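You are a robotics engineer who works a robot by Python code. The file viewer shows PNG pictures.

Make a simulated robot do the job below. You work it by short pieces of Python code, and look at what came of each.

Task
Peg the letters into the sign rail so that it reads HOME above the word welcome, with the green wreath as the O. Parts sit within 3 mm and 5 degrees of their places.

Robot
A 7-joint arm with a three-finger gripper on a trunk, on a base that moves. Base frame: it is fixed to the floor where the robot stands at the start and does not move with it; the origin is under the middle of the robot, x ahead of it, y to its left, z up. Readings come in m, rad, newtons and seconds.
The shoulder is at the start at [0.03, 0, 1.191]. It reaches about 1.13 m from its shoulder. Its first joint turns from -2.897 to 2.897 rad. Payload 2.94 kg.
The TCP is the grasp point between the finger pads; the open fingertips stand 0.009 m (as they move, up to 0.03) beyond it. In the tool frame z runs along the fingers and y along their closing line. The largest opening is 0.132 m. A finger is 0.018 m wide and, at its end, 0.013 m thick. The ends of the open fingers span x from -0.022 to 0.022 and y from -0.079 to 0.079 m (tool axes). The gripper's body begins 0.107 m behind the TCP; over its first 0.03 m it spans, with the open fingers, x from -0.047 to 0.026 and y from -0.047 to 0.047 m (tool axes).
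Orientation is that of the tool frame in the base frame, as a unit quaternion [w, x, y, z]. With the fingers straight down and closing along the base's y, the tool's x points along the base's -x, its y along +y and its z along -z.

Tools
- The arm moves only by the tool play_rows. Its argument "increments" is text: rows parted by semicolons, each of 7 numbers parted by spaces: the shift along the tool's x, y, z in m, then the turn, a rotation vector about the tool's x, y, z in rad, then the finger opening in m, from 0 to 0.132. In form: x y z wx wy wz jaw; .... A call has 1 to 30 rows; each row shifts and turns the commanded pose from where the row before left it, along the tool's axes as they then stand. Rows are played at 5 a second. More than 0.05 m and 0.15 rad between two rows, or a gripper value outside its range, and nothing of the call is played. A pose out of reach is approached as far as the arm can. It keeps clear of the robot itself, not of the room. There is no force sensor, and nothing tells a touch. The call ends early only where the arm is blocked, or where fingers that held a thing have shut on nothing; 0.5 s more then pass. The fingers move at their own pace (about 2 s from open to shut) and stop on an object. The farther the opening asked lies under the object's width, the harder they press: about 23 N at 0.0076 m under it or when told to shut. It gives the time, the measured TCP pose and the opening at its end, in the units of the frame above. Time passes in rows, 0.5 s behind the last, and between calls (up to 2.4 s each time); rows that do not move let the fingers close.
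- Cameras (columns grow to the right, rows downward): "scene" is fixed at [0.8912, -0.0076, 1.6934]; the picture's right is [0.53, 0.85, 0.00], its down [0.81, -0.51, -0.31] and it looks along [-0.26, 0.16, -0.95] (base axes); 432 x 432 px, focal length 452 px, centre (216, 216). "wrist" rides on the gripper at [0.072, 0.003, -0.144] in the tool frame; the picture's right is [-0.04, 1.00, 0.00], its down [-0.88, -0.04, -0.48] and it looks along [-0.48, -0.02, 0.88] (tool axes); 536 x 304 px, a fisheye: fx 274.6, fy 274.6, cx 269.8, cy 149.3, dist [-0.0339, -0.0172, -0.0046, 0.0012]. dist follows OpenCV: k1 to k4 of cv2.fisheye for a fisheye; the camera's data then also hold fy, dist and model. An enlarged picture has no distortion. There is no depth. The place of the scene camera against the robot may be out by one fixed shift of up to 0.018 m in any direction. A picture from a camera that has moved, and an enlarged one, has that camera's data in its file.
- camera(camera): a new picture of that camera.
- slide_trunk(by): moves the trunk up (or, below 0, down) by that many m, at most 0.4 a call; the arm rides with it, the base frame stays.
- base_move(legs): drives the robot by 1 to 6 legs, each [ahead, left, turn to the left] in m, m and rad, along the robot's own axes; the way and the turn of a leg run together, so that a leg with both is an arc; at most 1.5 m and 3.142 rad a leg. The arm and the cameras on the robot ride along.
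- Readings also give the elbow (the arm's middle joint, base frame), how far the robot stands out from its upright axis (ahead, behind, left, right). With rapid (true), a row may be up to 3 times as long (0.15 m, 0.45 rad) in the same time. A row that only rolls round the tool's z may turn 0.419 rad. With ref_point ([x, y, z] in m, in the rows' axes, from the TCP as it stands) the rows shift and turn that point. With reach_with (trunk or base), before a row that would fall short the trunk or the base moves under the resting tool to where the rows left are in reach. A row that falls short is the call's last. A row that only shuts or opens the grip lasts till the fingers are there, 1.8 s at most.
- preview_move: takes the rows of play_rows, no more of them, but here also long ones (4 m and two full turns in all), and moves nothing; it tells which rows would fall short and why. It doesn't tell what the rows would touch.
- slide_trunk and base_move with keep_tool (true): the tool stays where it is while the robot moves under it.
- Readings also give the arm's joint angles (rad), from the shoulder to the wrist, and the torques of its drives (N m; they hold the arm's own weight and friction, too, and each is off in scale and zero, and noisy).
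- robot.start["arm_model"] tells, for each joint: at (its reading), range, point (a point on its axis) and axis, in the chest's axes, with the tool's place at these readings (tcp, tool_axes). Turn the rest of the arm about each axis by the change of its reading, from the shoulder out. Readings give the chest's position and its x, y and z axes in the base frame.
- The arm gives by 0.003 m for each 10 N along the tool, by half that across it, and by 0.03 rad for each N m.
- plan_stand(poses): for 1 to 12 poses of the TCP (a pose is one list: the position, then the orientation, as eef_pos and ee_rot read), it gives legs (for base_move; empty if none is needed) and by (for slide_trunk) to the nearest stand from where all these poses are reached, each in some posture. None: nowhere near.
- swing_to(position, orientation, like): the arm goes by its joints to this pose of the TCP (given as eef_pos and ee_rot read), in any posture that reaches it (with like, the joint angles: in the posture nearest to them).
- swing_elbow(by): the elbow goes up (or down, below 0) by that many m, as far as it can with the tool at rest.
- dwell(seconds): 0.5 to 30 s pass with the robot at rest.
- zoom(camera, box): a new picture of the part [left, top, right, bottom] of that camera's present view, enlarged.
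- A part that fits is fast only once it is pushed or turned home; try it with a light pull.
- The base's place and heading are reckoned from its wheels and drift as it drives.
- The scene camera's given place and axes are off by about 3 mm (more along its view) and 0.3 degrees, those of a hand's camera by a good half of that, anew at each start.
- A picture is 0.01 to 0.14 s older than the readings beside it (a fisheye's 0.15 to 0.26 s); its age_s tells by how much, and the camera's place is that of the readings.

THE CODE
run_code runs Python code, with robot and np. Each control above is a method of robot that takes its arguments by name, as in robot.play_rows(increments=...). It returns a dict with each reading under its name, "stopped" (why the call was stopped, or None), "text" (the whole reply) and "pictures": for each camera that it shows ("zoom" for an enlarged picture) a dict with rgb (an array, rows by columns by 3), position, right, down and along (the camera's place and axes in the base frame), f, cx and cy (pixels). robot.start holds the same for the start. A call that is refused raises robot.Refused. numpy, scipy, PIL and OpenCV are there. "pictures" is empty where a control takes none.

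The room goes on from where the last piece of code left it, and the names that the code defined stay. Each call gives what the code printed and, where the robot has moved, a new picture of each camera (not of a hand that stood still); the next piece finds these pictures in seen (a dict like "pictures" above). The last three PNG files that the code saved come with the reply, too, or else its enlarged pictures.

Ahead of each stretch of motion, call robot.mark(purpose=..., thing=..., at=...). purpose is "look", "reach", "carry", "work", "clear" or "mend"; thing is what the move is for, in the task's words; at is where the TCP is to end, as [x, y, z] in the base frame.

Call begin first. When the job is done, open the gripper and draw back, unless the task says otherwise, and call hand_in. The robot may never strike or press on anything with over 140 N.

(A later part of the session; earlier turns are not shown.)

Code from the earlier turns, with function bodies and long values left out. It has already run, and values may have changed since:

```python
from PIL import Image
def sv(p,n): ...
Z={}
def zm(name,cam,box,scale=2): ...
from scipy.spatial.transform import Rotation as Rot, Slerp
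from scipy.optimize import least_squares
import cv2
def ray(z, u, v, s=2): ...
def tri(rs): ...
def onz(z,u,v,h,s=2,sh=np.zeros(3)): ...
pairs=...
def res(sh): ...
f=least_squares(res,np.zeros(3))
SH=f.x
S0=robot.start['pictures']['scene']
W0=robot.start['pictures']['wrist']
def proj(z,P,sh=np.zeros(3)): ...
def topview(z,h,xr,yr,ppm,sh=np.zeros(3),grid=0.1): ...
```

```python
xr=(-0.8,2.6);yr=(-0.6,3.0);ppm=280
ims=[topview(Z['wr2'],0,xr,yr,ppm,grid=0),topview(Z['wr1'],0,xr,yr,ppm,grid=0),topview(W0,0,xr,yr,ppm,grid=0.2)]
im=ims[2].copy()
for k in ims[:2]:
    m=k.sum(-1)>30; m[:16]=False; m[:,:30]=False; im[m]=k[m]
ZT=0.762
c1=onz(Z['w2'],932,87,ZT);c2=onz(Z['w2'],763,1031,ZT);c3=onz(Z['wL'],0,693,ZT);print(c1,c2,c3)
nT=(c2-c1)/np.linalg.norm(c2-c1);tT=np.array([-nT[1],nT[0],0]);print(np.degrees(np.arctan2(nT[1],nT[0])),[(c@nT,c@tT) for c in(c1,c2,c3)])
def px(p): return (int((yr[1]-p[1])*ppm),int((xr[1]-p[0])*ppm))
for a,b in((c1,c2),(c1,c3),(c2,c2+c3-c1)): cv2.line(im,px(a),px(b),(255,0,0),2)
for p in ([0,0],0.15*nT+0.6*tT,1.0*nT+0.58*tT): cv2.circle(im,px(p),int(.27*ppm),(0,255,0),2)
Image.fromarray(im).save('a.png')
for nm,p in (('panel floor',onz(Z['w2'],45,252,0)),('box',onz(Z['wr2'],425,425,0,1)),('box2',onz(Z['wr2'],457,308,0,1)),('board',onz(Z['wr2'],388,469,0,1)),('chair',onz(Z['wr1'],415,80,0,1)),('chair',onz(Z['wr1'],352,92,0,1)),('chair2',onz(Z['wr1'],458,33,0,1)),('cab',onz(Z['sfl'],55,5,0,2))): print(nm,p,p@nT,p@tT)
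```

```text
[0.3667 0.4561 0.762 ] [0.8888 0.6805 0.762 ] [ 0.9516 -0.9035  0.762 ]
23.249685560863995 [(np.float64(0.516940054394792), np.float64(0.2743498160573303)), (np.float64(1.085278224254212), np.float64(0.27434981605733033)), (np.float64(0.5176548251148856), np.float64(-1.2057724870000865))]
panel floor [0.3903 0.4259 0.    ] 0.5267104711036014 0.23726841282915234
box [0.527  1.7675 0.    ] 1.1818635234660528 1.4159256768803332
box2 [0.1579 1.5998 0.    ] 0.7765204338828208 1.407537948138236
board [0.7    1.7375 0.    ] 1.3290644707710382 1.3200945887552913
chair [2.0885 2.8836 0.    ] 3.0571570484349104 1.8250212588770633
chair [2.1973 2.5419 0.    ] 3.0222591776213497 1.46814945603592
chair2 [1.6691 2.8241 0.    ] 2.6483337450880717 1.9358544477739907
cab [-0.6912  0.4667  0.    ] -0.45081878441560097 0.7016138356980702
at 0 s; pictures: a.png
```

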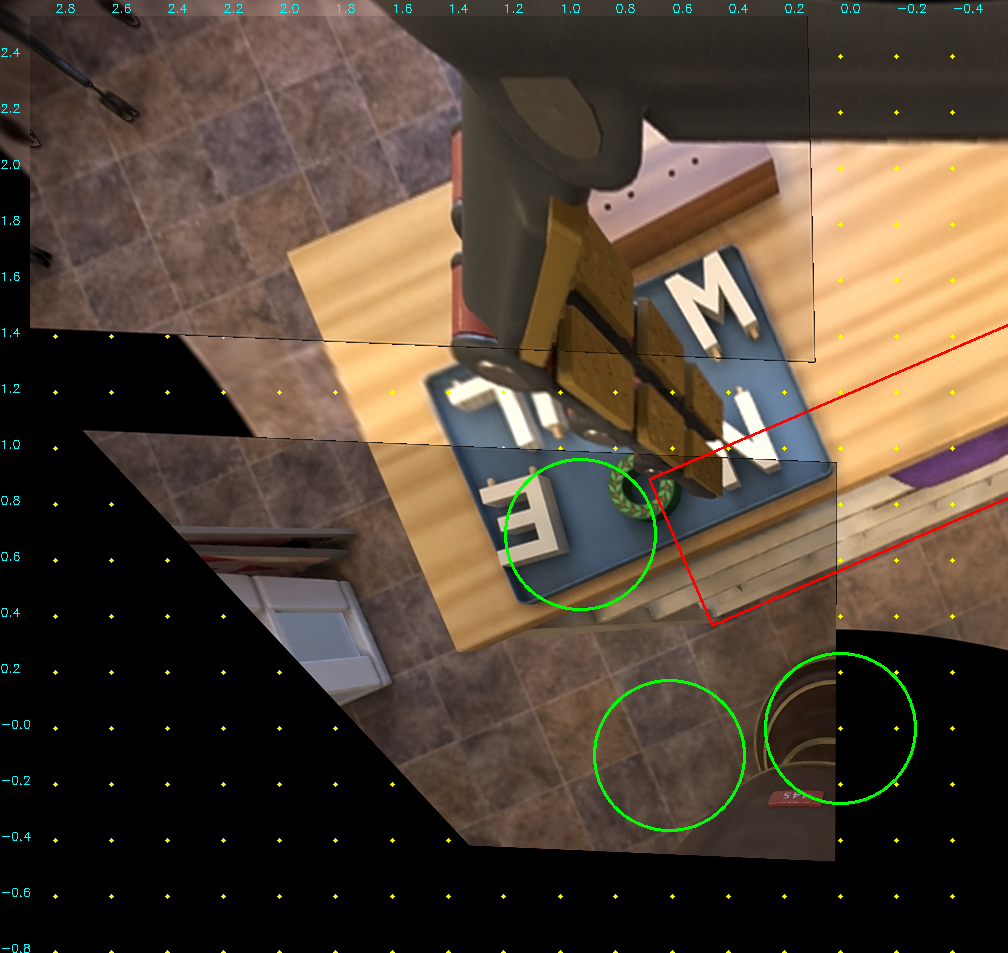

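```python
ZL=0.782; ZR=0.7963
def P(n,uv,h): return onz(Z[n],*uv,h,2,SH)
LP={}
def frame(name,img,BL,BR,TL,TR,others,pegs):
    bl,br,tl,tr=[P(img,q,ZL) for q in(BL,BR,TL,TR)]
    U=(tl-bl+tr-br);U/=np.linalg.norm(U);R=(br-bl+tr-tl);R/=np.linalg.norm(R)
    print(name,'angle U',np.degrees(np.arctan2(U[1],U[0])),'from R',np.degrees(np.arctan2(R[0],-R[1])))
    U=U*(0 if name=='O' else 1)+np.array([-R[1],R[0],0]);U/=np.linalg.norm(U);R=np.array([U[1],-U[0],0])
    o=(bl+br)/2; LP[name]=(o-[0,0,0.009],np.stack([R,U,[0,0,1]],1))
    print(' origin',o)
    print(' ',[tuple(np.round([(P(img,q,ZL)-o)@R*1000,(P(img,q,ZL)-o)@U*1000],1).tolist()) for q in [BL,BR,TL,TR]+others])
    print('  pegs',[tuple(np.round([(P(img,q,ZL-.009)-o)@R*1000,(P(img,q,ZL-.009)-o)@U*1000],1).tolist()) for q in pegs])
frame('E','sE',(489,642),(720,398),(123,354),(356,119),[(422,171),(252,343),(333,407),(469,270),(532,319),(399,458),(481,523),(652,345)],[(568,671),(739,488)])
frame('H','sH',(356,187),(124,459),(756,486),(530,768),[(297,255),(184,389),(457,378),(349,511),(530,432),(423,567)],[(262,197),(92,397)])
frame('M','sM',(325,147),(139,503),(800,387),(624,757),[(279,235),(186,415),(581,386),(376,398),(490,573),(540,479),(757,477),(668,663)],[(233,166),(96,428)])
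frame('O','sO',(233,625),(657,642),(237,559),(660,577),[(226,365),(690,375),(460,150),(328,370),(590,370),(458,242),(458,487)],[(285,718),(598,731)])
def thick(img,top,bot,h=ZL):
    p=P(img,top,h);f=least_squares(lambda d:proj(Z[img],p-[0,0,d[0]],SH)[0]*2-bot,[0.02]);return f.x[0],f.fun
print(thick('sE',(489,642),(480,679)),thick('sE',(123,354),(120,393)),thick('sH',(530,768),(517,792)),thick('sH',(124,459),(116,488)))
holes=[('sR2',(332,637)),('sR2',(452,400)),('sR2',(518.5,269)),('sR2',(631,45)),('sR1',(262.5,741.5)),('sR1',(370,529.5)),('sR1',(429.5,411.5)),('sR1',(531.5,210.5))]
HO=np.array([P(a,b,ZR) for a,b in holes]);print(HO,np.linalg.norm(np.diff(HO,axis=0),axis=1))
d=HO[-1]-HO[0];print(np.degrees(np.arctan2(d[1],d[0])))
# rim
for a,pa,b,pb in (('sR2',(77,193),'w1',(308,465)),('sE',(160,12),'w2',(637,278))):
    o,d=ray(Z[a],*pa); print('rim',*tri([(o+SH,d),ray(Z[b],*pb)]))
for h in (0.768,0.772,0.776):
    o,Rm=LP['E'];print(h,'E rim',[np.round(Rm.T@(q-o)*1000,1)[:2] for q in (P('sE',(440,168),h),P('sE',(700,320),h),P('sE',(690,337),h),onz(Z['w2'],640,480,h),onz(Z['w2'],632,620,h))])
    o,Rm=LP['M'];print(h,'M rim',[np.round(Rm.T@(q-o)*1000,1)[:2] for q in (P('sM',(100,598),h),P('sM',(490,862),h),P('sM',(500,848),h),onz(Z['w1'],223,300,h),onz(Z['w1'],290,445,h))])
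```

```text
E angle U -163.980254918067 from R -164.08259549412426
 origin [0.5812 0.3683 0.782 ]
  [(-37.3, 0.0), (37.3, -0.0), (-37.5, 98.8), (37.3, 98.7), (37.1, 80.3), (-17.7, 80.5), (-17.8, 58.3), (25.6, 57.9), (25.5, 40.7), (-17.6, 40.6), (-17.8, 18.5), (37.5, 18.2)]
  pegs [(-27.5, -14.2), (28.4, -14.1)]
H angle U 18.037352906791817 from R 18.115376874105962
 origin [0.6626 0.2892 0.782 ]
  [(-37.6, 0.1), (37.6, -0.1), (-37.3, 98.8), (37.4, 99.0), (-18.4, -0.1), (18.5, 0.0), (-17.9, 40.1), (18.0, 40.5), (-18.0, 57.9), (17.9, 58.6)]
  pegs [(-27.6, -14.5), (28.3, -14.4)]
M angle U 30.481111030727195 from R 30.468015753406167
 origin [0.7665 0.0898 0.782 ]
  [(-37.6, 0.1), (37.6, -0.1), (-37.7, 98.9), (37.7, 99.1), (-18.7, 0.1), (19.2, 0.1), (-19.2, 62.7), (0.2, 29.9), (19.3, 62.9), (-0.3, 63.5), (-19.0, 98.9), (18.9, 98.9)]
  pegs [(-28.1, -14.4), (27.9, -14.4)]
O angle U 145.00571547835648 from R 145.32642398060472
 origin [0.6185 0.172  0.782 ]
  [(-37.6, -0.1), (37.6, 0.1), (-37.6, 12.4), (37.7, 12.3), (-41.7, 49.6), (41.9, 51.3), (-1.4, 93.8), (-23.3, 49.4), (23.9, 51.5), (-1.0, 75.5), (1.1, 27.9)]
  pegs [(-27.9, -14.0), (27.9, -14.0)]
(np.float64(0.017531943442437067), array([-0.5024, -0.1315])) (np.float64(0.01673012288854202), array([-0.1896, -0.0165])) (np.float64(0.016474710360558722), array([-1.5784, -1.0031])) (np.float64(0.017345830925185723), array([-0.1262, -0.036 ]))
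[[0.9895 0.0774 0.7963]
 [0.9635 0.127  0.7963]
 [0.9488 0.1553 0.7963]
 [0.9227 0.2047 0.7963]
 [0.908  0.233  0.7963]
 [0.8821 0.2825 0.7963]
 [0.8673 0.3107 0.7963]
 [0.8414 0.3601 0.7963]] [0.056  0.0319 0.0558 0.0319 0.0558 0.0319 0.0558]
117.64750839704465
rim [0.8832 0.0843 0.7766] [ 0.0003 -0.001  -0.0001]
rim [0.4293 0.3583 0.7754] [-0.0007  0.0006  0.0006]
0.768 E rim [array([47.6, 82.3]), array([56.3, 17.8]), array([51.7, 16.9]), array([57. , 51.5]), array([ 67.2, -25.1])]
0.768 M rim [array([54.8,  0.5]), array([64.3, 86.1]), array([61.2, 86.6]), array([56.3, 17.8]), array([66.6, 94.6])]
0.772 E rim [array([45.5, 81. ]), array([54.1, 16.9]), array([49.6, 15.9]), array([53. , 53.6]), array([ 63.1, -22.3])]
0.772 M rim [array([55.2,  0.8]), array([64.6, 86. ]), array([61.6, 86.5]), array([55.5, 14.2]), array([65.7, 90.2])]
0.776 E rim [array([43.4, 79.8]), array([52. , 15.9]), array([47.5, 15. ]), array([49. , 55.7]), array([ 59. , -19.6])]
0.776 M rim [array([55.6,  1.1]), array([65. , 85.9]), array([61.9, 86.4]), array([54.7, 10.5]), array([64.7, 85.8])]
at 0 s; pictures: none, as the robot has not moved
```

```python
AM=robot.start['arm_model'];q0=np.array(AM['at']);PT=np.array(AM['point']);AX=np.array(AM['axis']);AX/=np.linalg.norm(AX,axis=1)[:,None];RG=np.array(AM['range'])
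T0=np.array(AM['tcp']);R0=np.array(AM['tool_axes']).T
def fk(q,full=False):
    R=np.eye(3);t=np.zeros(3);pts=[];axs=[]
    for i in range(7):
        pts.append(R@PT[i]+t);axs.append(R@AX[i])
        Ri=cv2.Rodrigues(AX[i]*(q[i]-q0[i]))[0]
        t=R@(PT[i]-Ri@PT[i])+t;R=R@Ri
    return (R@T0+t,R@R0,np.array(pts),np.array(axs)) if full else (R@T0+t,R@R0)
def rv(R): return Rot.from_matrix(R).as_rotvec()
def RV(v): return Rot.from_rotvec(v).as_matrix()
def Rz(a): return RV([0,0,a])
def ik(p,R,chest,Rc,qi,w=0.002):
    pc=Rc.T@(p-chest);Rt=Rc.T@R
    def r(q):
        a,b=fk(q);return np.r_[a-pc,0.2*rv(b@Rt.T),w*(q-qi)]
    f=least_squares(r,np.clip(qi,RG[:,0]+.02,RG[:,1]-.02),bounds=(RG[:,0],RG[:,1]));return f.x,np.linalg.norm(f.fun[:6])
def quat(R): q=Rot.from_matrix(R).as_quat();return [q[3],q[0],q[1],q[2]]
def Rq(q): return Rot.from_quat([q[1],q[2],q[3],q[0]]).as_matrix()
dR=(HO[-1]-HO[0]);dR/=np.linalg.norm(dR);ez=np.array([0,0,1.]);RS=np.stack([dR,ez,np.cross(dR,ez)],1)
SL={k:((HO[2*i]+HO[2*i+1])/2,RS) for i,k in enumerate('HOME')}
GU={'H':(0,.06),'O':(0,.051),'M':(0,.062),'E':(-.006,.0493)}
def grel(k,th):
    x=np.array([0,np.cos(th),-np.sin(th)]);y=np.array([1.,0,0]);z=np.cross(x,y)
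    return np.array([GU[k][0],GU[k][1],0])-z*0.018,np.stack([x,y,z],1)
def comp(A,B): return A[0]+A[1]@B[0],A[1]@B[1]
def inv(A): return -A[1].T@A[0],A[1].T
aT=np.arctan2(nT[1],nT[0])
for n,t,zc,th in ((1.0,.575,1.05,0),(1.1,.56,1.0,0.0),(1.0,.575,1.05,.25),(1.1,.56,1.05,.25)):
    ch=n*nT+t*tT+[0,0,zc];Rc=Rz(aT-np.pi/2);print(n,t,zc,th)
    for k in 'HOME':
        for nm,F,qi in (('pick',LP[k],[0,.5,.4,1.2,0,1,1.5 if k in 'HM' else -1.5]),('place',SL[k],[0,.7,.4,1,1.5,1.6,-1]),('place',SL[k],[0,.7,.4,1,-1.5,1.6,-1])):
            q,e=ik(*comp(F,grel(k,th)),ch,Rc,np.array(qi,float));print(' ',k,nm,q.round(2),round(e,4))
for th in (0,.25,.45):
    ps=[list(map(float,list(p)+quat(R))) for k in 'HOME' for p,R in (comp(LP[k],grel(k,th)),comp(SL[k],grel(k,th)))]
    print(robot.plan_stand(poses=ps)['text'])
```

```text
1.0 0.575 1.05 0
  H pick [ 0.37  0.39  0.59  1.46 -0.    0.7   1.29] 0.0
  H place [-0.27  1.78 -0.17  0.29 -1.51  1.74 -1.23] 0.003
  H place [-0.27  1.79 -0.17  0.29 -1.51  1.74 -1.23] 0.003
  O pick [ 0.58  0.69  0.44  1.12 -0.    0.9  -1.14] 0.0
  O place [-0.29  1.2   0.34  0.78 -1.42  1.72 -0.81] 0.0001
  O place [-0.29  1.18  0.39  0.75 -1.43  1.73 -0.82] 0.0
  M pick [ 0.25  0.94  0.28  0.85 -0.    1.07  1.19] 0.0
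  M place [-0.32  0.92  0.54  1.07 -1.37  1.71 -0.6 ] 0.0001
  M place [-0.32  0.9   0.59  1.03 -1.38  1.71 -0.61] 0.0
  E pick [ 0.7   0.36  0.61  1.51 -0.    0.68 -2.14] 0.0
  E place [-0.35  0.77  0.68  1.25 -1.33  1.69 -0.43] 0.0001
  E place [-0.35  0.75  0.72  1.22 -1.33  1.69 -0.44] 0.0
1.1 0.56 1.0 0.0
  H pick [ 0.53  0.4   0.52  1.39 -0.    0.83  1.13] 0.0
  H place [-0.15  1.29  0.22  0.62 -1.53  1.63 -1.02] 0.0001
  H place [-0.15  1.28  0.23  0.61 -1.53  1.63 -1.02] 0.0
  O pick [ 0.7   0.78  0.33  0.97 -0.    1.07 -1.26] 0.0
  O place [-0.16  0.97  0.47  0.94 -1.51  1.63 -0.76] 0.0001
  O place [-0.16  0.96  0.49  0.93 -1.51  1.63 -0.76] 0.0
  M pick [ 0.38  0.97  0.22  0.78 -0.    1.18  1.07] 0.0
  M place [-0.17  0.72  0.63  1.21 -1.49  1.62 -0.59] 0.0001
  M place [-0.17  0.71  0.65  1.19 -1.49  1.62 -0.59] 0.0
  E pick [ 0.84  0.43  0.51  1.36 -0.    0.84 -2.28] 0.0
  E place [-0.19  0.58  0.74  1.4  -1.47  1.62 -0.42] 0.0001
  E place [-0.19  0.57  0.76  1.38 -1.47  1.62 -0.43] 0.0
1.0 0.575 1.05 0.25
  H pick [ 0.26  0.35  0.66  1.47 -0.41  0.67  1.72] 0.0
  H place [-0.26  1.49  0.03  0.44 -1.27  1.64 -1.16] 0.0001
  H place [-0.26  1.48  0.04  0.43 -1.27  1.64 -1.16] 0.0001
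  O pick [ 0.68  0.62  0.5   1.19  0.33  0.78 -1.47] 0.0
  O place [-0.28  1.03  0.42  0.83 -1.25  1.56 -0.85] 0.0001
  O place [-0.28  1.04  0.41  0.83 -1.25  1.56 -0.85] 0.0
  M pick [ 0.17  0.86  0.35  0.93 -0.3   0.95  1.44] 0.0
  M place [-0.3   0.76  0.61  1.09 -1.24  1.52 -0.67] 0.0001
  M place [-0.3   0.76  0.59  1.11 -1.24  1.52 -0.67] 0.0
  E pick [ 0.8   0.45  0.59  1.38  0.25  0.9  -2.41] 0.0
  E place [-0.33  0.59  0.74  1.28 -1.22  1.48 -0.52] 0.0001
  E place [-0.33  0.61  0.7   1.31 -1.23  1.48 -0.51] 0.0
1.1 0.56 1.05 0.25
  H pick [ 0.43  0.4   0.63  1.42 -0.4   0.65  1.55] 0.0
  H place [-0.14  1.23  0.26  0.62 -1.32  1.5  -1.03] 0.0001
  H place [-0.14  1.24  0.25  0.63 -1.32  1.5  -1.03] 0.0
  O pick [ 0.8   0.78  0.4   1.01  0.31  0.92 -1.54] 0.0
  O place [-0.15  0.9   0.54  0.91 -1.34  1.45 -0.8 ] 0.0001
  O place [-0.15  0.92  0.49  0.95 -1.34  1.44 -0.79] 0.0
  M pick [ 0.3   0.89  0.33  0.9  -0.29  0.94  1.3 ] 0.0
  M place [-0.16  0.65  0.71  1.16 -1.36  1.42 -0.64] 0.0001
  M place [-0.16  0.68  0.64  1.21 -1.36  1.41 -0.62] 0.0
  E pick [ 0.91  0.62  0.49  1.2   0.2   1.02 -2.48] 0.0
  E place [-0.17  0.49  0.84  1.35 -1.37  1.39 -0.48] 0.0001
  E place [-0.17  0.53  0.75  1.41 -1.38  1.39 -0.46] 0.0
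legs: [[1.2, 0.675, 0.0]]
by: -0.1
legs: [[1.2, 0.675, 0.0], [0.0, 0.0, -1.047]]
by: -0.1
legs: [[0.825, 0.975, 0.0], [0.0, 0.0, -0.524]]
by: -0.2
at 0 s; pictures: scene, wrist
```

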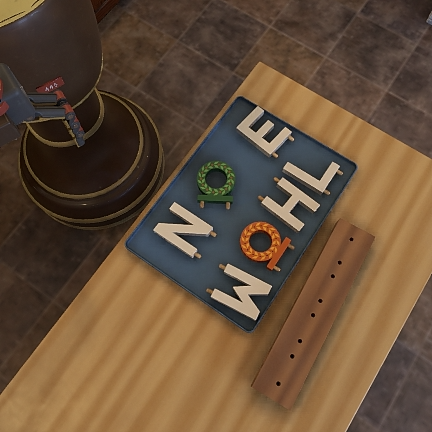

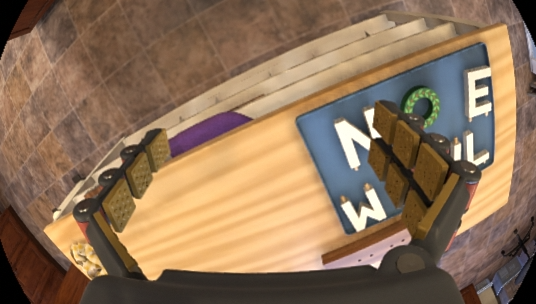

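```python
rad=0.38
cc=c1[:2];D=np.linalg.norm(cc);a0=np.arctan2(cc[1],cc[0])+np.arcsin(rad/D);L=np.sqrt(D*D-rad*rad)
goal=(1.13*nT+0.575*tT)[:2];g=goal-cc;a1=np.arctan2(g[1],g[0])-np.arcsin(rad/np.linalg.norm(g))
turn=a1-a0;u=np.array([np.cos(a0),np.sin(a0)])
legs=[[float(L*u[0]),float(L*u[1]),0.],[float(-turn*rad*u[0]),float(-turn*rad*u[1]),float(turn)]]
print(legs)
pe=cc+Rz(turn)[:2,:2]@(L*u+np.array([0.4914,-0.0786])-cc)
robot.mark(purpose='reach',thing='letter H',at=[float(pe[0]),float(pe[1]),1.061])
r=robot.base_move(legs=legs);print(r['text']);ST=r
zm('f1','wrist',[446,0,536,130],1);zm('f2','wrist',[446,100,536,240],1);
```

```text
[[-0.013169049422524488, 0.4448835999963234, 0.0], [-0.014940956667193863, 0.5047430817687718, -1.328853073203811]]
time: 6.0
eef_pos: [0.3094, 0.3321, 1.0603]
ee_rot: [-0.001, 0.621, 0.784, 0.0]
opening: 0.1319
joint angles: [0.171, 0.028, 0.44, 1.89, 0.002, 0.78, -0.173]
joint torques: [-0.54, -26.1, -25.8, -8.32, -0.29, 0.09, -0.07]
elbow: [0.2878, 0.6556, 1.5932]
trunk travel left (down, up): [-0.254, 0.286]
robot x, y, heading: [0.268, 0.8255, -1.339]
stands out: [0.551, 0.276, 0.295, 0.27]
chest position: [0.2749, 0.8249, 1.1913]
chest axes: [[0.2305, -0.9731, -0.0037], [0.9731, 0.2305, -0.0019], [0.0027, -0.0031, 1.0]]
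cut short: leg 2
f1 0.95 times; it has an f, cx and cy of its own 260.1 -22.1 557.7 (536, 536, 3)
f2 1.76 times; it has an f, cx and cy of its own 482.1 -370.4 190.4 (536, 536, 3)
at 6 s; pictures: scene, wrist, f1.png, f2.png
```

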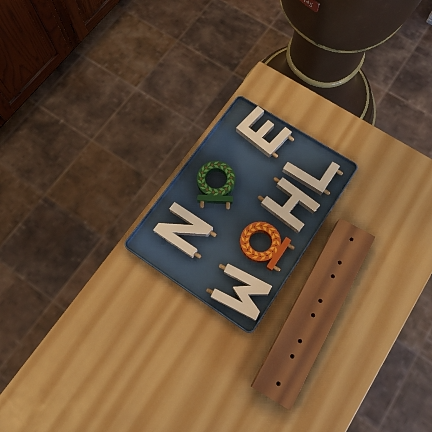

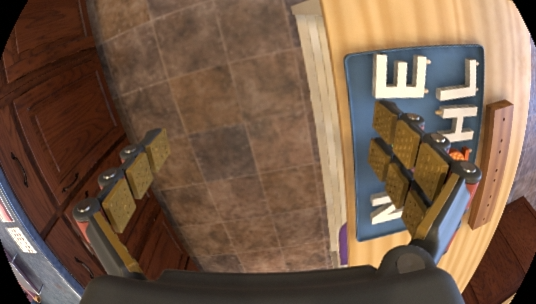

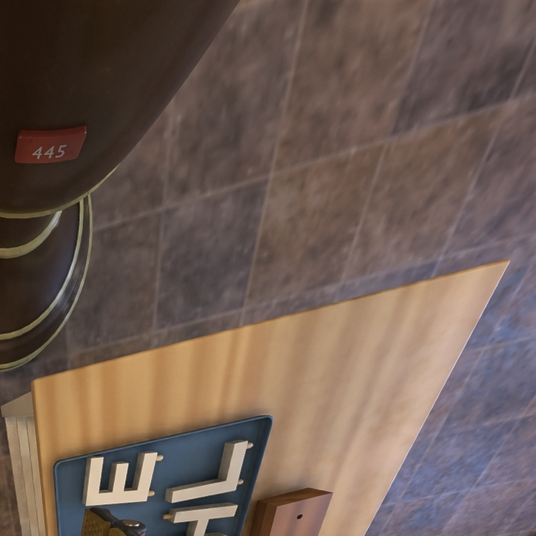

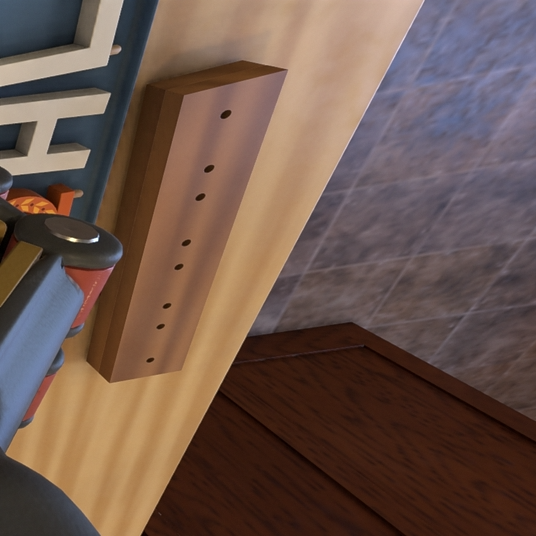

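```python
print({k:v for k,v in ST.items() if k not in('text','pictures')})
print(onz(Z['f1'],33,381,ZT,1),c1,onz(Z['f1'],510,261,ZT,1),c2)
print(onz(Z['f2'],225.5,114.5,ZR,1),HO[-1],onz(Z['f2'],150,360,ZR,1),HO[0])
for uv in ((352,322),(250,337)): 
    p=onz(Z['f2'],*uv,0,1);print(p,p@nT,p@tT)
zm('g1','wrist',[350,35,490,150],2);zm('g2','wrist',[270,0,400,60],1);
```

```text
{'stopped': None, 'time': 6.0, 'eef_pos': [0.3094, 0.3321, 1.0603], 'ee_rot': [-0.001, 0.621, 0.784, 0.0], 'opening': 0.1319, 'joint angles': [0.171, 0.028, 0.44, 1.89, 0.002, 0.78, -0.173], 'joint torques': [-0.54, -26.1, -25.8, -8.32, -0.29, 0.09, -0.07], 'elbow': [0.2878, 0.6556, 1.5932], 'trunk travel left (down, up)': [-0.254, 0.286], 'robot x, y, heading': [0.268, 0.8255, -1.339], 'stands out': [0.551, 0.276, 0.295, 0.27], 'chest position': [0.2749, 0.8249, 1.1913], 'chest axes': [[0.2305, -0.9731, -0.0037], [0.9731, 0.2305, -0.0019], [0.0027, -0.0031, 1.0]], 'cut short': 'leg 2'}
[0.3634 0.4623 0.762 ] [0.3667 0.4561 0.762 ] [0.8882 0.6833 0.762 ] [0.8888 0.6805 0.762 ]
[0.8393 0.3611 0.7963] [0.8414 0.3601 0.7963] [0.983  0.0794 0.7963] [0.9895 0.0774 0.7963]
[ 2.8605 -0.2708  0.    ] 2.5213015829030216 -1.3779078218038499
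[ 2.5821 -0.3928  0.    ] 2.2173002463364178 -1.3801790011816732
g1 2.09 times; it has an f, cx and cy of its own 573.8 -173.1 450.8 (536, 536, 3)
g2 3.26 times; it has an f, cx and cy of its own 895.1 -0.6 726.8 (536, 536, 3)
at 6 s; pictures: g1.png, g2.png
```

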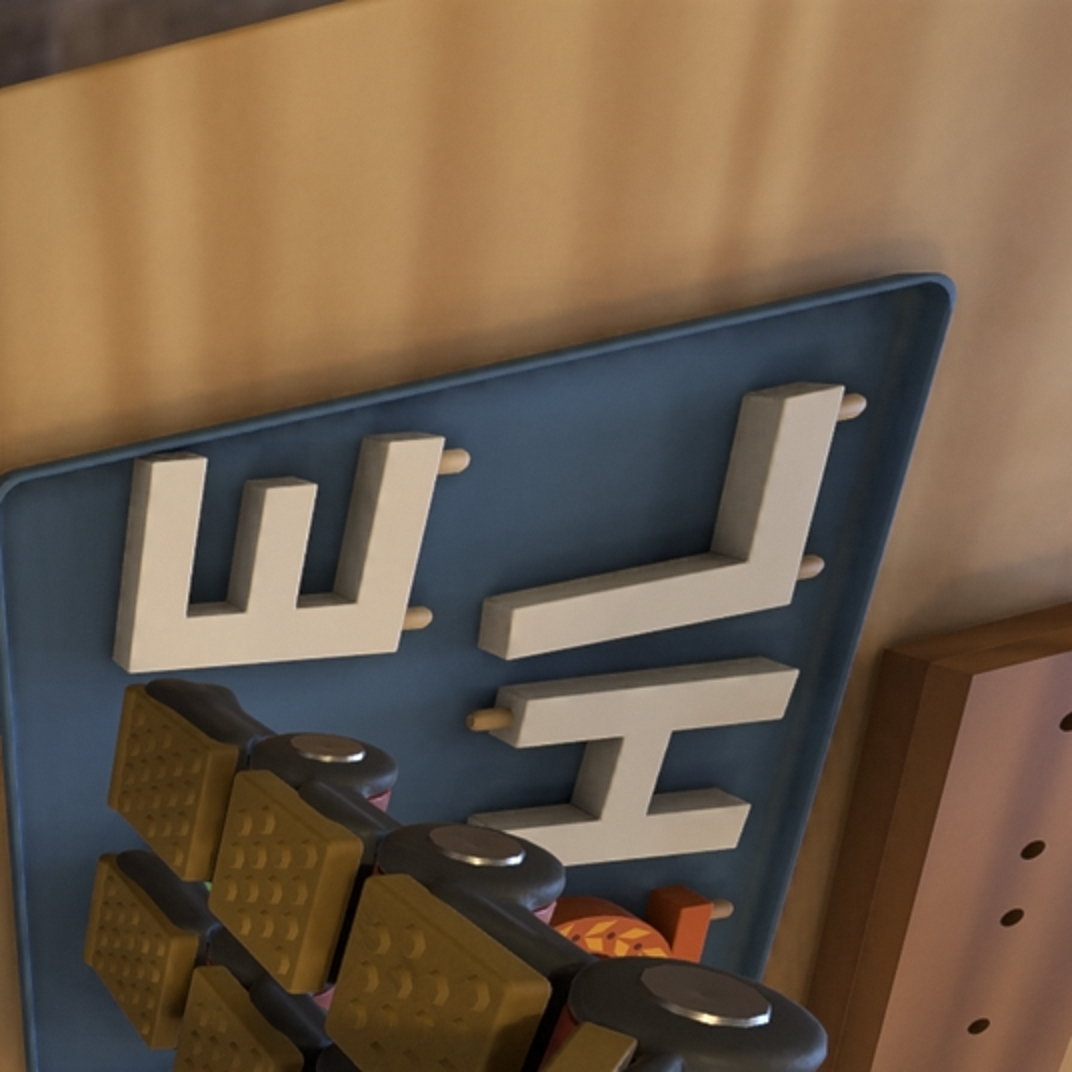

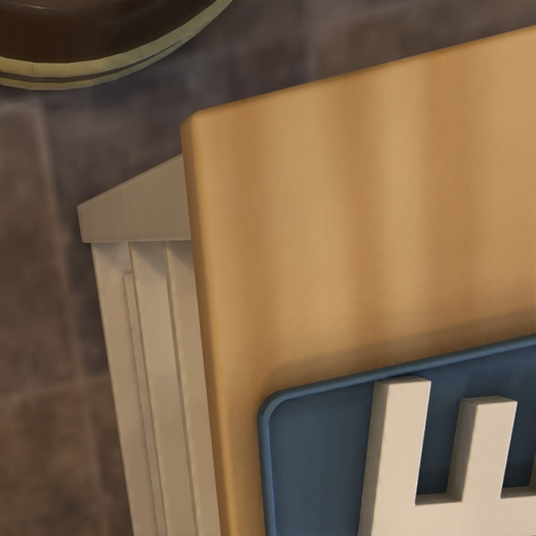

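```python
x,y,h=ST['robot x, y, heading']
goal=(1.12*nT+0.575*tT)[:2];d=Rz(-h)[:2,:2]@(goal-[x,y]);print(d)
pe=np.array(ST['eef_pos'])+np.r_[goal-[x,y],-0.13]
robot.mark(purpose='reach',thing='letter H',at=pe.tolist())
ST=robot.base_move(legs=[[float(d[0]),float(d[1]),0.]]);print(ST['text'])
if ST['stopped'] is None and np.linalg.norm(np.array(ST['robot x, y, heading'][:2])-goal)<0.03:
    ST=robot.slide_trunk(by=-0.13);print(ST['text'])
```

```text
[-0.0183  0.5531]
time: 9.5
eef_pos: [0.8484, 0.4778, 1.0599]
ee_rot: [-0.001, 0.622, 0.783, 0.001]
opening: 0.1319
joint angles: [0.171, 0.028, 0.44, 1.892, 0.0, 0.78, -0.169]
joint torques: [-0.76, -26.23, -25.72, -8.33, -0.26, 0.1, -0.09]
elbow: [0.826, 0.8028, 1.5956]
trunk travel left (down, up): [-0.254, 0.286]
robot x, y, heading: [0.8119, 0.9784, -1.338]
stands out: [0.551, 0.28, 0.292, 0.271]
chest position: [0.8141, 0.9708, 1.1898]
chest axes: [[0.2292, -0.9734, -0.0036], [0.9734, 0.2292, 0.0002], [0.0007, -0.0036, 1.0]]
time: 11.7
eef_pos: [0.8485, 0.4798, 0.9306]
ee_rot: [-0.001, 0.621, 0.784, 0.0]
opening: 0.1319
joint angles: [0.169, 0.026, 0.447, 1.887, 0.0, 0.782, -0.169]
joint torques: [-0.45, -25.56, -25.82, -8.76, -0.11, 0.08, -0.08]
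elbow: [0.8279, 0.8011, 1.4653]
trunk travel left (down, up): [-0.124, 0.416]
robot x, y, heading: [0.8115, 0.9783, -1.338]
stands out: [0.551, 0.28, 0.293, 0.271]
chest position: [0.8139, 0.9729, 1.0604]
chest axes: [[0.229, -0.9734, -0.0034], [0.9734, 0.229, -0.0005], [0.0012, -0.0032, 1.0]]
at 12 s; pictures: scene, wrist
```

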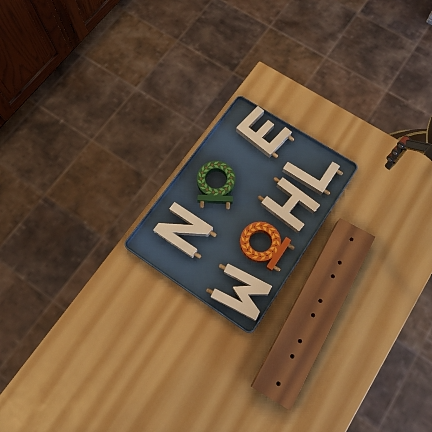

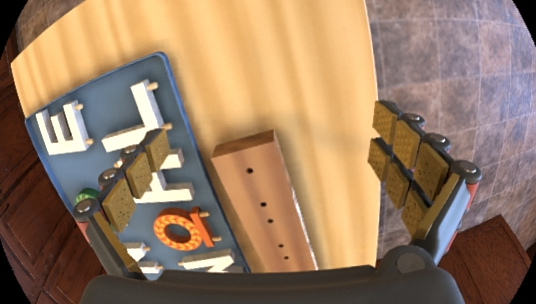

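```python
def zm(name,cam,box,scale=2,save=True):
    r=robot.zoom(camera=cam,box=[float(b) for b in box]); z=dict(r['pictures']['zoom']); Z[name]=z
    z['cam']=cam; z['st']={k:v for k,v in ST.items() if k not in('text','pictures')}
    if save:
        im=Image.fromarray(z['rgb']); im=im.resize((im.width*scale,im.height*scale),Image.BICUBIC); im.save(name+'.png')
    return z
zm('a1','wrist',[195,125,340,270]);zm('a2','wrist',[265,170,345,270],1);zm('a3','wrist',[100,140,225,265]);zm('a4','wrist',[25,80,110,170],save=False)
```

```text
at 12 s; pictures: a1.png, a2.png, a3.png
```

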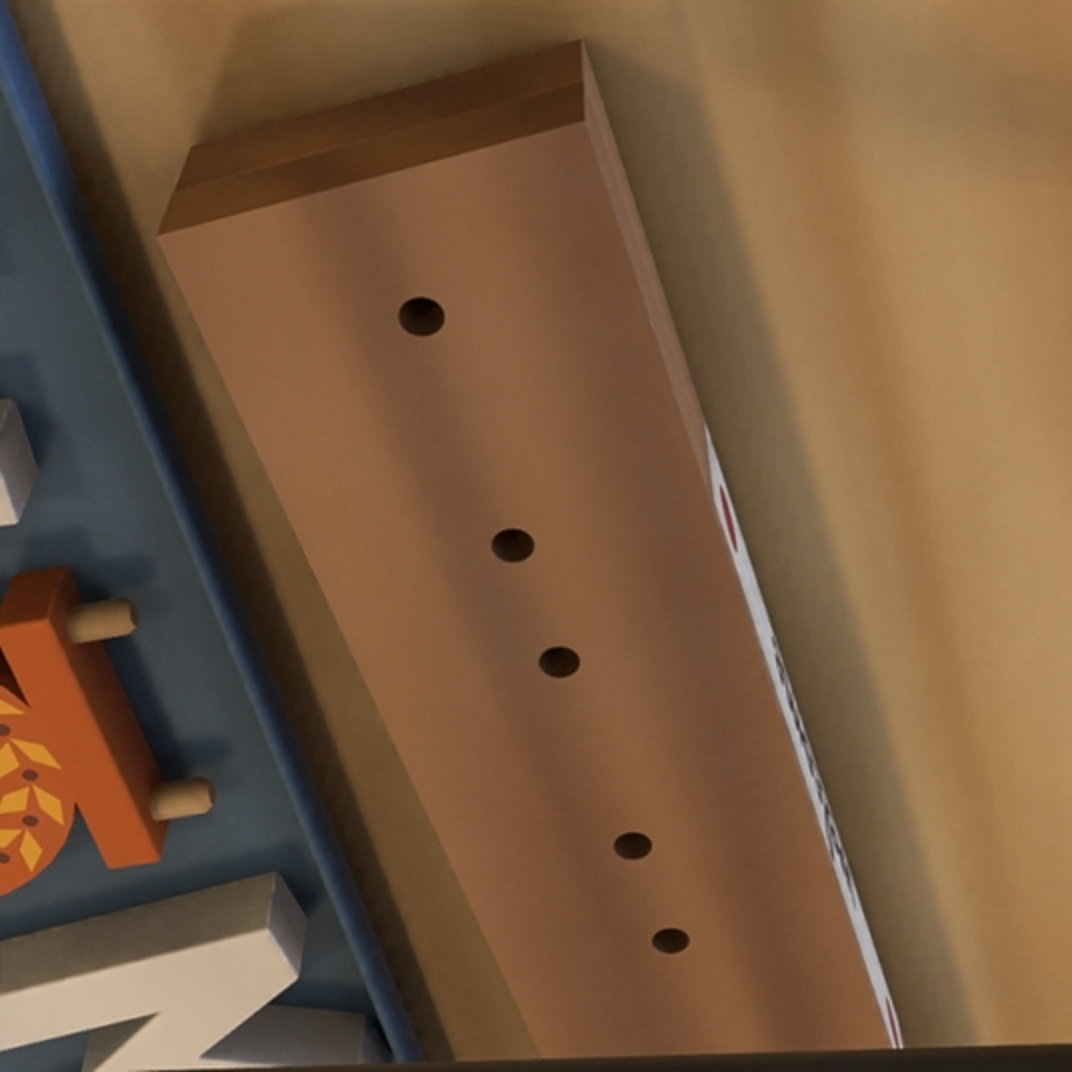

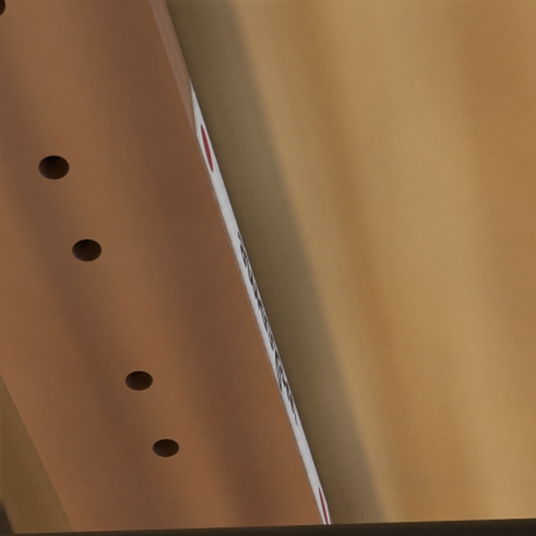

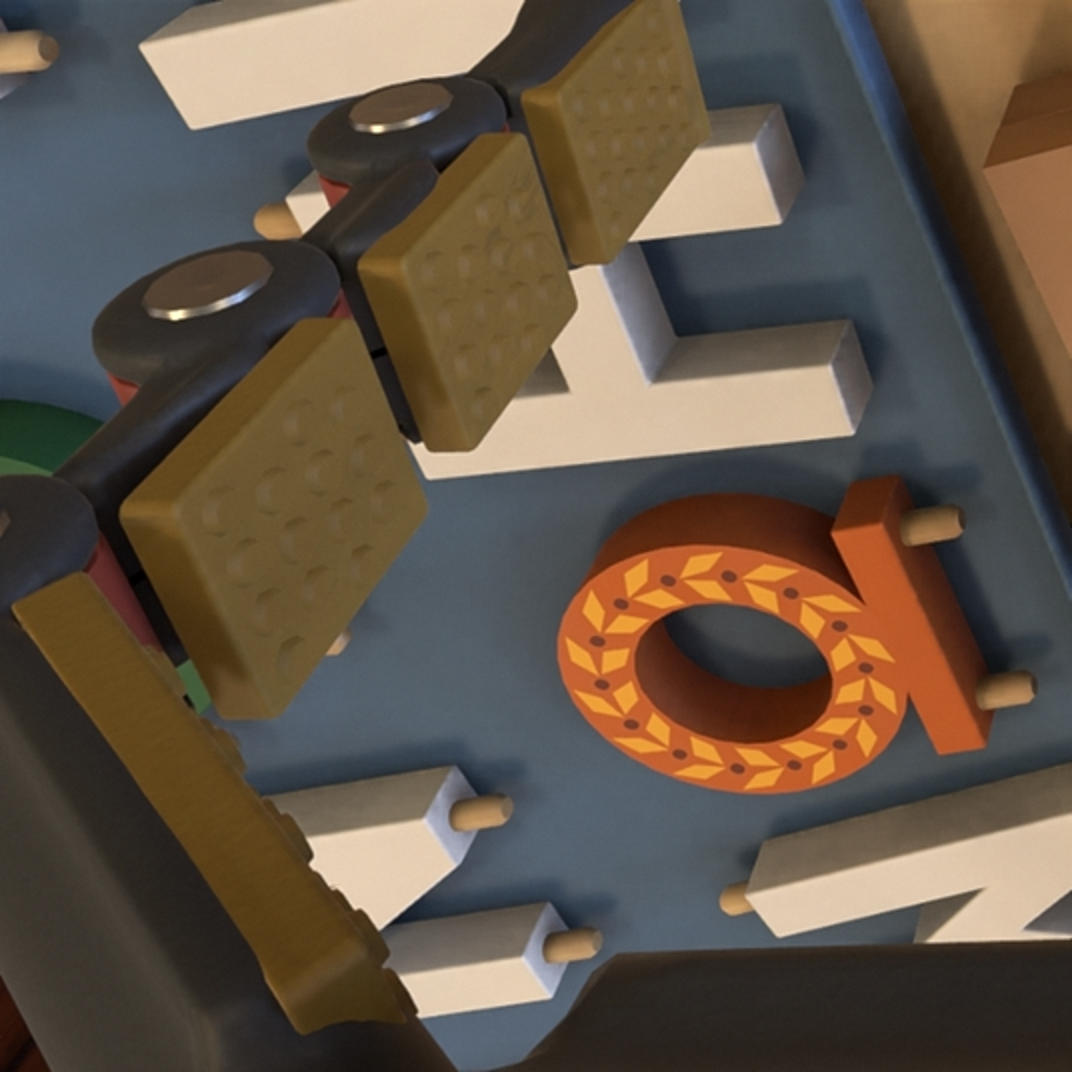

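```python
from scipy.ndimage import map_coordinates, gaussian_filter
from matplotlib.path import Path as MPath
```

```text
Traceback (most recent call last):
  File "code15", line 3, in <module>
    from matplotlib.path import Path as MPath
ModuleNotFoundError: No module named 'matplotlib'
at 12 s; pictures: none, as the robot has not moved
```

```python
from scipy.ndimage import map_coordinates, gaussian_filter
W2=37.6;HH=99.;TH=17.6
def circ(cx,cy,r,n=48,a0=0,a1=2*np.pi,end=False): a=np.linspace(a0,a1,n,endpoint=end);return list(zip(cx+r*np.cos(a),cy+r*np.sin(a)))
aa=np.arcsin((51.2-12.3)/41.8)
POLY={'H':[[(-W2,0),(-18.2,0),(-18.2,40.5),(18.2,40.5),(18.2,0),(W2,0),(W2,HH),(18.2,HH),(18.2,58.5),(-18.2,58.5),(-18.2,HH),(-W2,HH)]],
'M':[[(-W2,0),(-19,0),(-19,62.8),(0,29.7),(19,62.8),(19,0),(W2,0),(W2,HH),(19,HH),(0,63.5),(-19,HH),(-W2,HH)]],
'E':[[(-W2,0),(W2,0),(W2,18.4),(-17.8,18.4),(-17.8,40.7),(25.6,40.7),(25.6,58.3),(-17.8,58.3),(-17.8,80.6),(W2,80.6),(W2,HH),(-W2,HH)]],
'O':[[(-W2,0),(W2,0),(W2,12.3)]+circ(0,51.2,41.8,60,-aa,np.pi+aa,True)+[(-W2,12.3)],circ(0,51.2,23.7,40)[::-1]]}
POLY={k:[np.array(p)/1000 for p in v] for k,v in POLY.items()}
def inside(k,xy):
    c=np.zeros(len(xy),bool)
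    for p in POLY[k]:
        for a,b in zip(p,np.roll(p,-1,0)):
            if a[1]!=b[1]: c^=((a[1]>xy[:,1])!=(b[1]>xy[:,1]))&(xy[:,0]<a[0]+(xy[:,1]-a[1])*(b[0]-a[0])/(b[1]-a[1]))
    return c
RAIL=(HO.mean(0),RS);PEG=0.02793;PITCH=0.08775;HR=0.0042;PR=0.00395
HX=np.array([(i-1.5)*PITCH+s*PEG for i in range(4) for s in(-1,1)]);RL=0.1894;RW=0.0395
def samples(k,c):
    # c: camera in object frame. returns points, tangents
    Ps=[];Ts=[];h=TH/2000
    def seg(a,b,m=0.002,st=0.003):
        a=np.array(a,float);b=np.array(b,float);L=np.linalg.norm(b-a);t=(b-a)/L
        for s in ([L/2] if L<2*m+st else np.linspace(m,L-m,int((L-2*m)/st)+1)): Ps.append(a+s*t);Ts.append(t)
    if k=='rail':
        for x in HX:
            for a in np.linspace(0,2*np.pi,20,endpoint=False): Ps.append([x+HR*np.cos(a),0,HR*np.sin(a)]);Ts.append([-np.sin(a),0,np.cos(a)])
        for s in(-1,1): seg([-RL,0,s*RW],[RL,0,s*RW],st=.008);seg([s*RL,0,-RW],[s*RL,0,RW],st=.008)
        return np.array(Ps),np.array(Ts)
    sg=1 if c[2]>0 else -1
    for p in POLY[k]:
        for a,b in zip(p,np.roll(p,-1,0)):
            seg([*a,sg*h],[*b,sg*h]);n=np.array([b[1]-a[1],a[0]-b[0]]);n/=np.linalg.norm(n)
            if n@(c[:2]-a)>0.12*np.linalg.norm(c): seg([*a,-sg*h],[*b,-sg*h])
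    for s in(-1,1):
        v=np.array([c[0]-s*PEG,0,c[2]]);v/=np.linalg.norm(v);w=np.array([v[2],0,-v[0]])
        for e in(-1,1): seg(np.array([s*PEG,-0.001,0])+e*PR*w,np.array([s*PEG,-0.011,0])+e*PR*w,0.0005,0.0015)
    Ps=np.array(Ps);Ts=np.array(Ts);d=c-Ps;d/=np.linalg.norm(d,axis=1)[:,None];occ=np.zeros(len(Ps),bool)
    for s in np.arange(0.002,0.06,0.002):
        Q=Ps+s*d;occ|=(np.abs(Q[:,2])<h)&inside(k,Q[:,:2])
    return Ps[~occ],Ts[~occ]
def camof(z): return np.array(z['position'],float),Rot.from_matrix(np.stack([z['right'],z['down'],z['along']],1)).as_matrix()
def pj(z,C,Pw):
    Q=(Pw-C[0])@C[1];return np.stack([z['cx']+z['f']*Q[:,0]/Q[:,2],z['cy']+z['f']*Q[:,1]/Q[:,2]],1)
def ap(F,Ps): return Ps@F[1].T+F[0]
def measure(z,C,k,F,rng,mask=None,thr=3.0):
    if 'g' not in z: z['g']=gaussian_filter(z['rgb'].astype(float),(0.6,0.6,0))
    Ps,Ts=samples(k,F[1].T@(C[0]-F[0]));uv=pj(z,C,ap(F,Ps));t=pj(z,C,ap(F,Ps+1e-4*Ts))-uv;t/=np.linalg.norm(t,axis=1)[:,None];n=np.stack([-t[:,1],t[:,0]],1)
    N=z['rgb'].shape[0];ok=(uv.min(1)>rng+3)&(uv.max(1)<N-rng-3)&((ap(F,Ps)-C[0])@C[1][:,2]>0.02)
    if mask is not None: ok&=mask(z,C,ap(F,Ps))
    Ps,uv,t,n=Ps[ok],uv[ok],t[ok],n[ok]
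    if len(Ps)==0: return Ps,uv,n
    s=np.arange(-rng-.5,rng+.51,.25);prof=0
    for o in(-1.5,0,1.5):
        q=uv[:,None]+s[None,:,None]*n[:,None]+o*t[:,None]-0.5
        prof=prof+np.stack([map_coordinates(z['g'][...,c],[q[...,1],q[...,0]],order=3 if rng<3 else 1,prefilter=False) for c in range(3)],-1)/3
    g=np.linalg.norm(prof[:,4:]-prof[:,:-4],axis=-1);s=s[2:-2];i=(g*np.exp(-0.5*(s/(1.2*rng))**2)).argmax(1);r=np.arange(len(i))
    for _ in range(3):
        i=np.clip(i,1,len(s)-2);i=i+np.stack([g[r,i-1],g[r,i],g[r,i+1]],1).argmax(1)-1
    ok=(i>0)&(i<len(s)-1)&(g[r,i]>thr);i=np.clip(i,1,len(s)-2)
    off=s[i]+.25*np.clip(.5*(g[r,i-1]-g[r,i+1])/(g[r,i-1]-2*g[r,i]+g[r,i+1]-1e-9),-1,1)
    return Ps[ok],(uv+off[:,None]*n)[ok],n[ok]
def pert(F,x): return F[0]+F[1]@x[:3],F[1]@RV(x[3:6])
def eres(z,C,F,m): return ((pj(z,C,ap(F,m[0]))-m[1])*m[2]).sum(1) if len(m[0]) else np.zeros(0)
def fitobj(views,k,F,dof=range(6),rngs=(8,4,2,2),mask=None):
    dof=list(dof)
    for rg in rngs:
        ms=[measure(z,C,k,F,rg,mask) for z,C in views]
        def ex(y): x=np.zeros(6);x[dof]=y;return pert(F,x)
        f=least_squares(lambda y:np.concatenate([eres(z,C,ex(y),m) for (z,C),m in zip(views,ms)]),np.zeros(len(dof)),loss='cauchy',f_scale=rg/5,x_scale=1e-3);F=ex(f.x)
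    return F,(len(f.fun),round(float(np.median(np.abs(f.fun))),2))
def fitcam(zs,C,objs,rngs=(12,8,4,2,2),mask=None):
    for rg in rngs:
        ms=[(z,F,measure(z,C,k,F,rg,mask)) for z in zs for k,F in objs.items()]
        f=least_squares(lambda x:np.concatenate([eres(z,pert(C,x),F,m) for z,F,m in ms]),np.zeros(6),loss='cauchy',f_scale=rg/5,x_scale=1e-3);C=pert(C,f.x)
    return C,(len(f.fun),round(float(np.median(np.abs(f.fun))),2)),ms
def overlay(z,C,objs,fn=None,sc=2,extra=None):
    im=cv2.resize(z['rgb'],None,fx=sc,fy=sc,interpolation=cv2.INTER_CUBIC)
    for k,F in objs.items():
        Ps,_=samples(k,F[1].T@(C[0]-F[0]))
        for u in pj(z,C,ap(F,Ps)):
            if np.abs(u).max()<3000: cv2.circle(im,tuple(int(a) for a in((u*sc-.5)*16)),20,(255,0,255),-1,cv2.LINE_AA,4)
    if extra is not None:
        for u in pj(z,C,extra):
            if np.abs(u).max()<3000: cv2.circle(im,tuple(int(a) for a in((u*sc-.5)*16)),28,(0,255,255),-1,cv2.LINE_AA,4)
    if fn: Image.fromarray(im).save(fn)
    return im
CS=camof(S0);CS=(CS[0]+SH,CS[1])
MAP={}
for k in 'HOME':
    MAP[k],q=fitobj([(Z['s'+k],CS)],k,LP[k],(0,1,5),(3,2,2));print(k,q,(MAP[k][0]-LP[k][0])*1000,rv(MAP[k][1]@LP[k][1].T))
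MAP['rail'],q=fitobj([(Z[n],CS) for n in('sR1','sR2','sR3')],'rail',RAIL,(0,2,4),(3,2,2));print(q,MAP['rail'][0]-RAIL[0])
for n,uv in(('sR2',(104,664)),('sR1',(433,26)),('sR1',(738,188))): print(RS.T@(P(n,uv,ZR)-MAP['rail'][0]))
Image.fromarray(np.vstack([np.hstack([overlay(Z[n],CS,MAP,sc=1) for n in r]) for r in(('sH','sO','sR1'),('sM','sE','sR2'))])).save('a.png')
overlay(Z['a1'],camof(Z['a1']),MAP,'b.png');overlay(Z['a3'],camof(Z['a3']),MAP,'c.png');
```

```text
H (244, 0.16) [-0.1453 -0.2135  0.    ] [0.     0.     0.0022]
O (215, 0.32) [-0.321   0.2071  0.    ] [ 0.      0.     -0.0002]
M (228, 0.27) [-0.1499 -0.2131  0.    ] [ 0.      0.     -0.0006]
E (279, 0.24) [0.0202 0.1211 0.    ] [0.     0.     0.0009]
(346, 0.2) [ 0.0001 -0.      0.    ]
[-0.1889  0.     -0.0396]
[ 0.1892  0.     -0.0398]
[0.1891 0.     0.0397]
at 12 s; pictures: a.png, b.png, c.png
```

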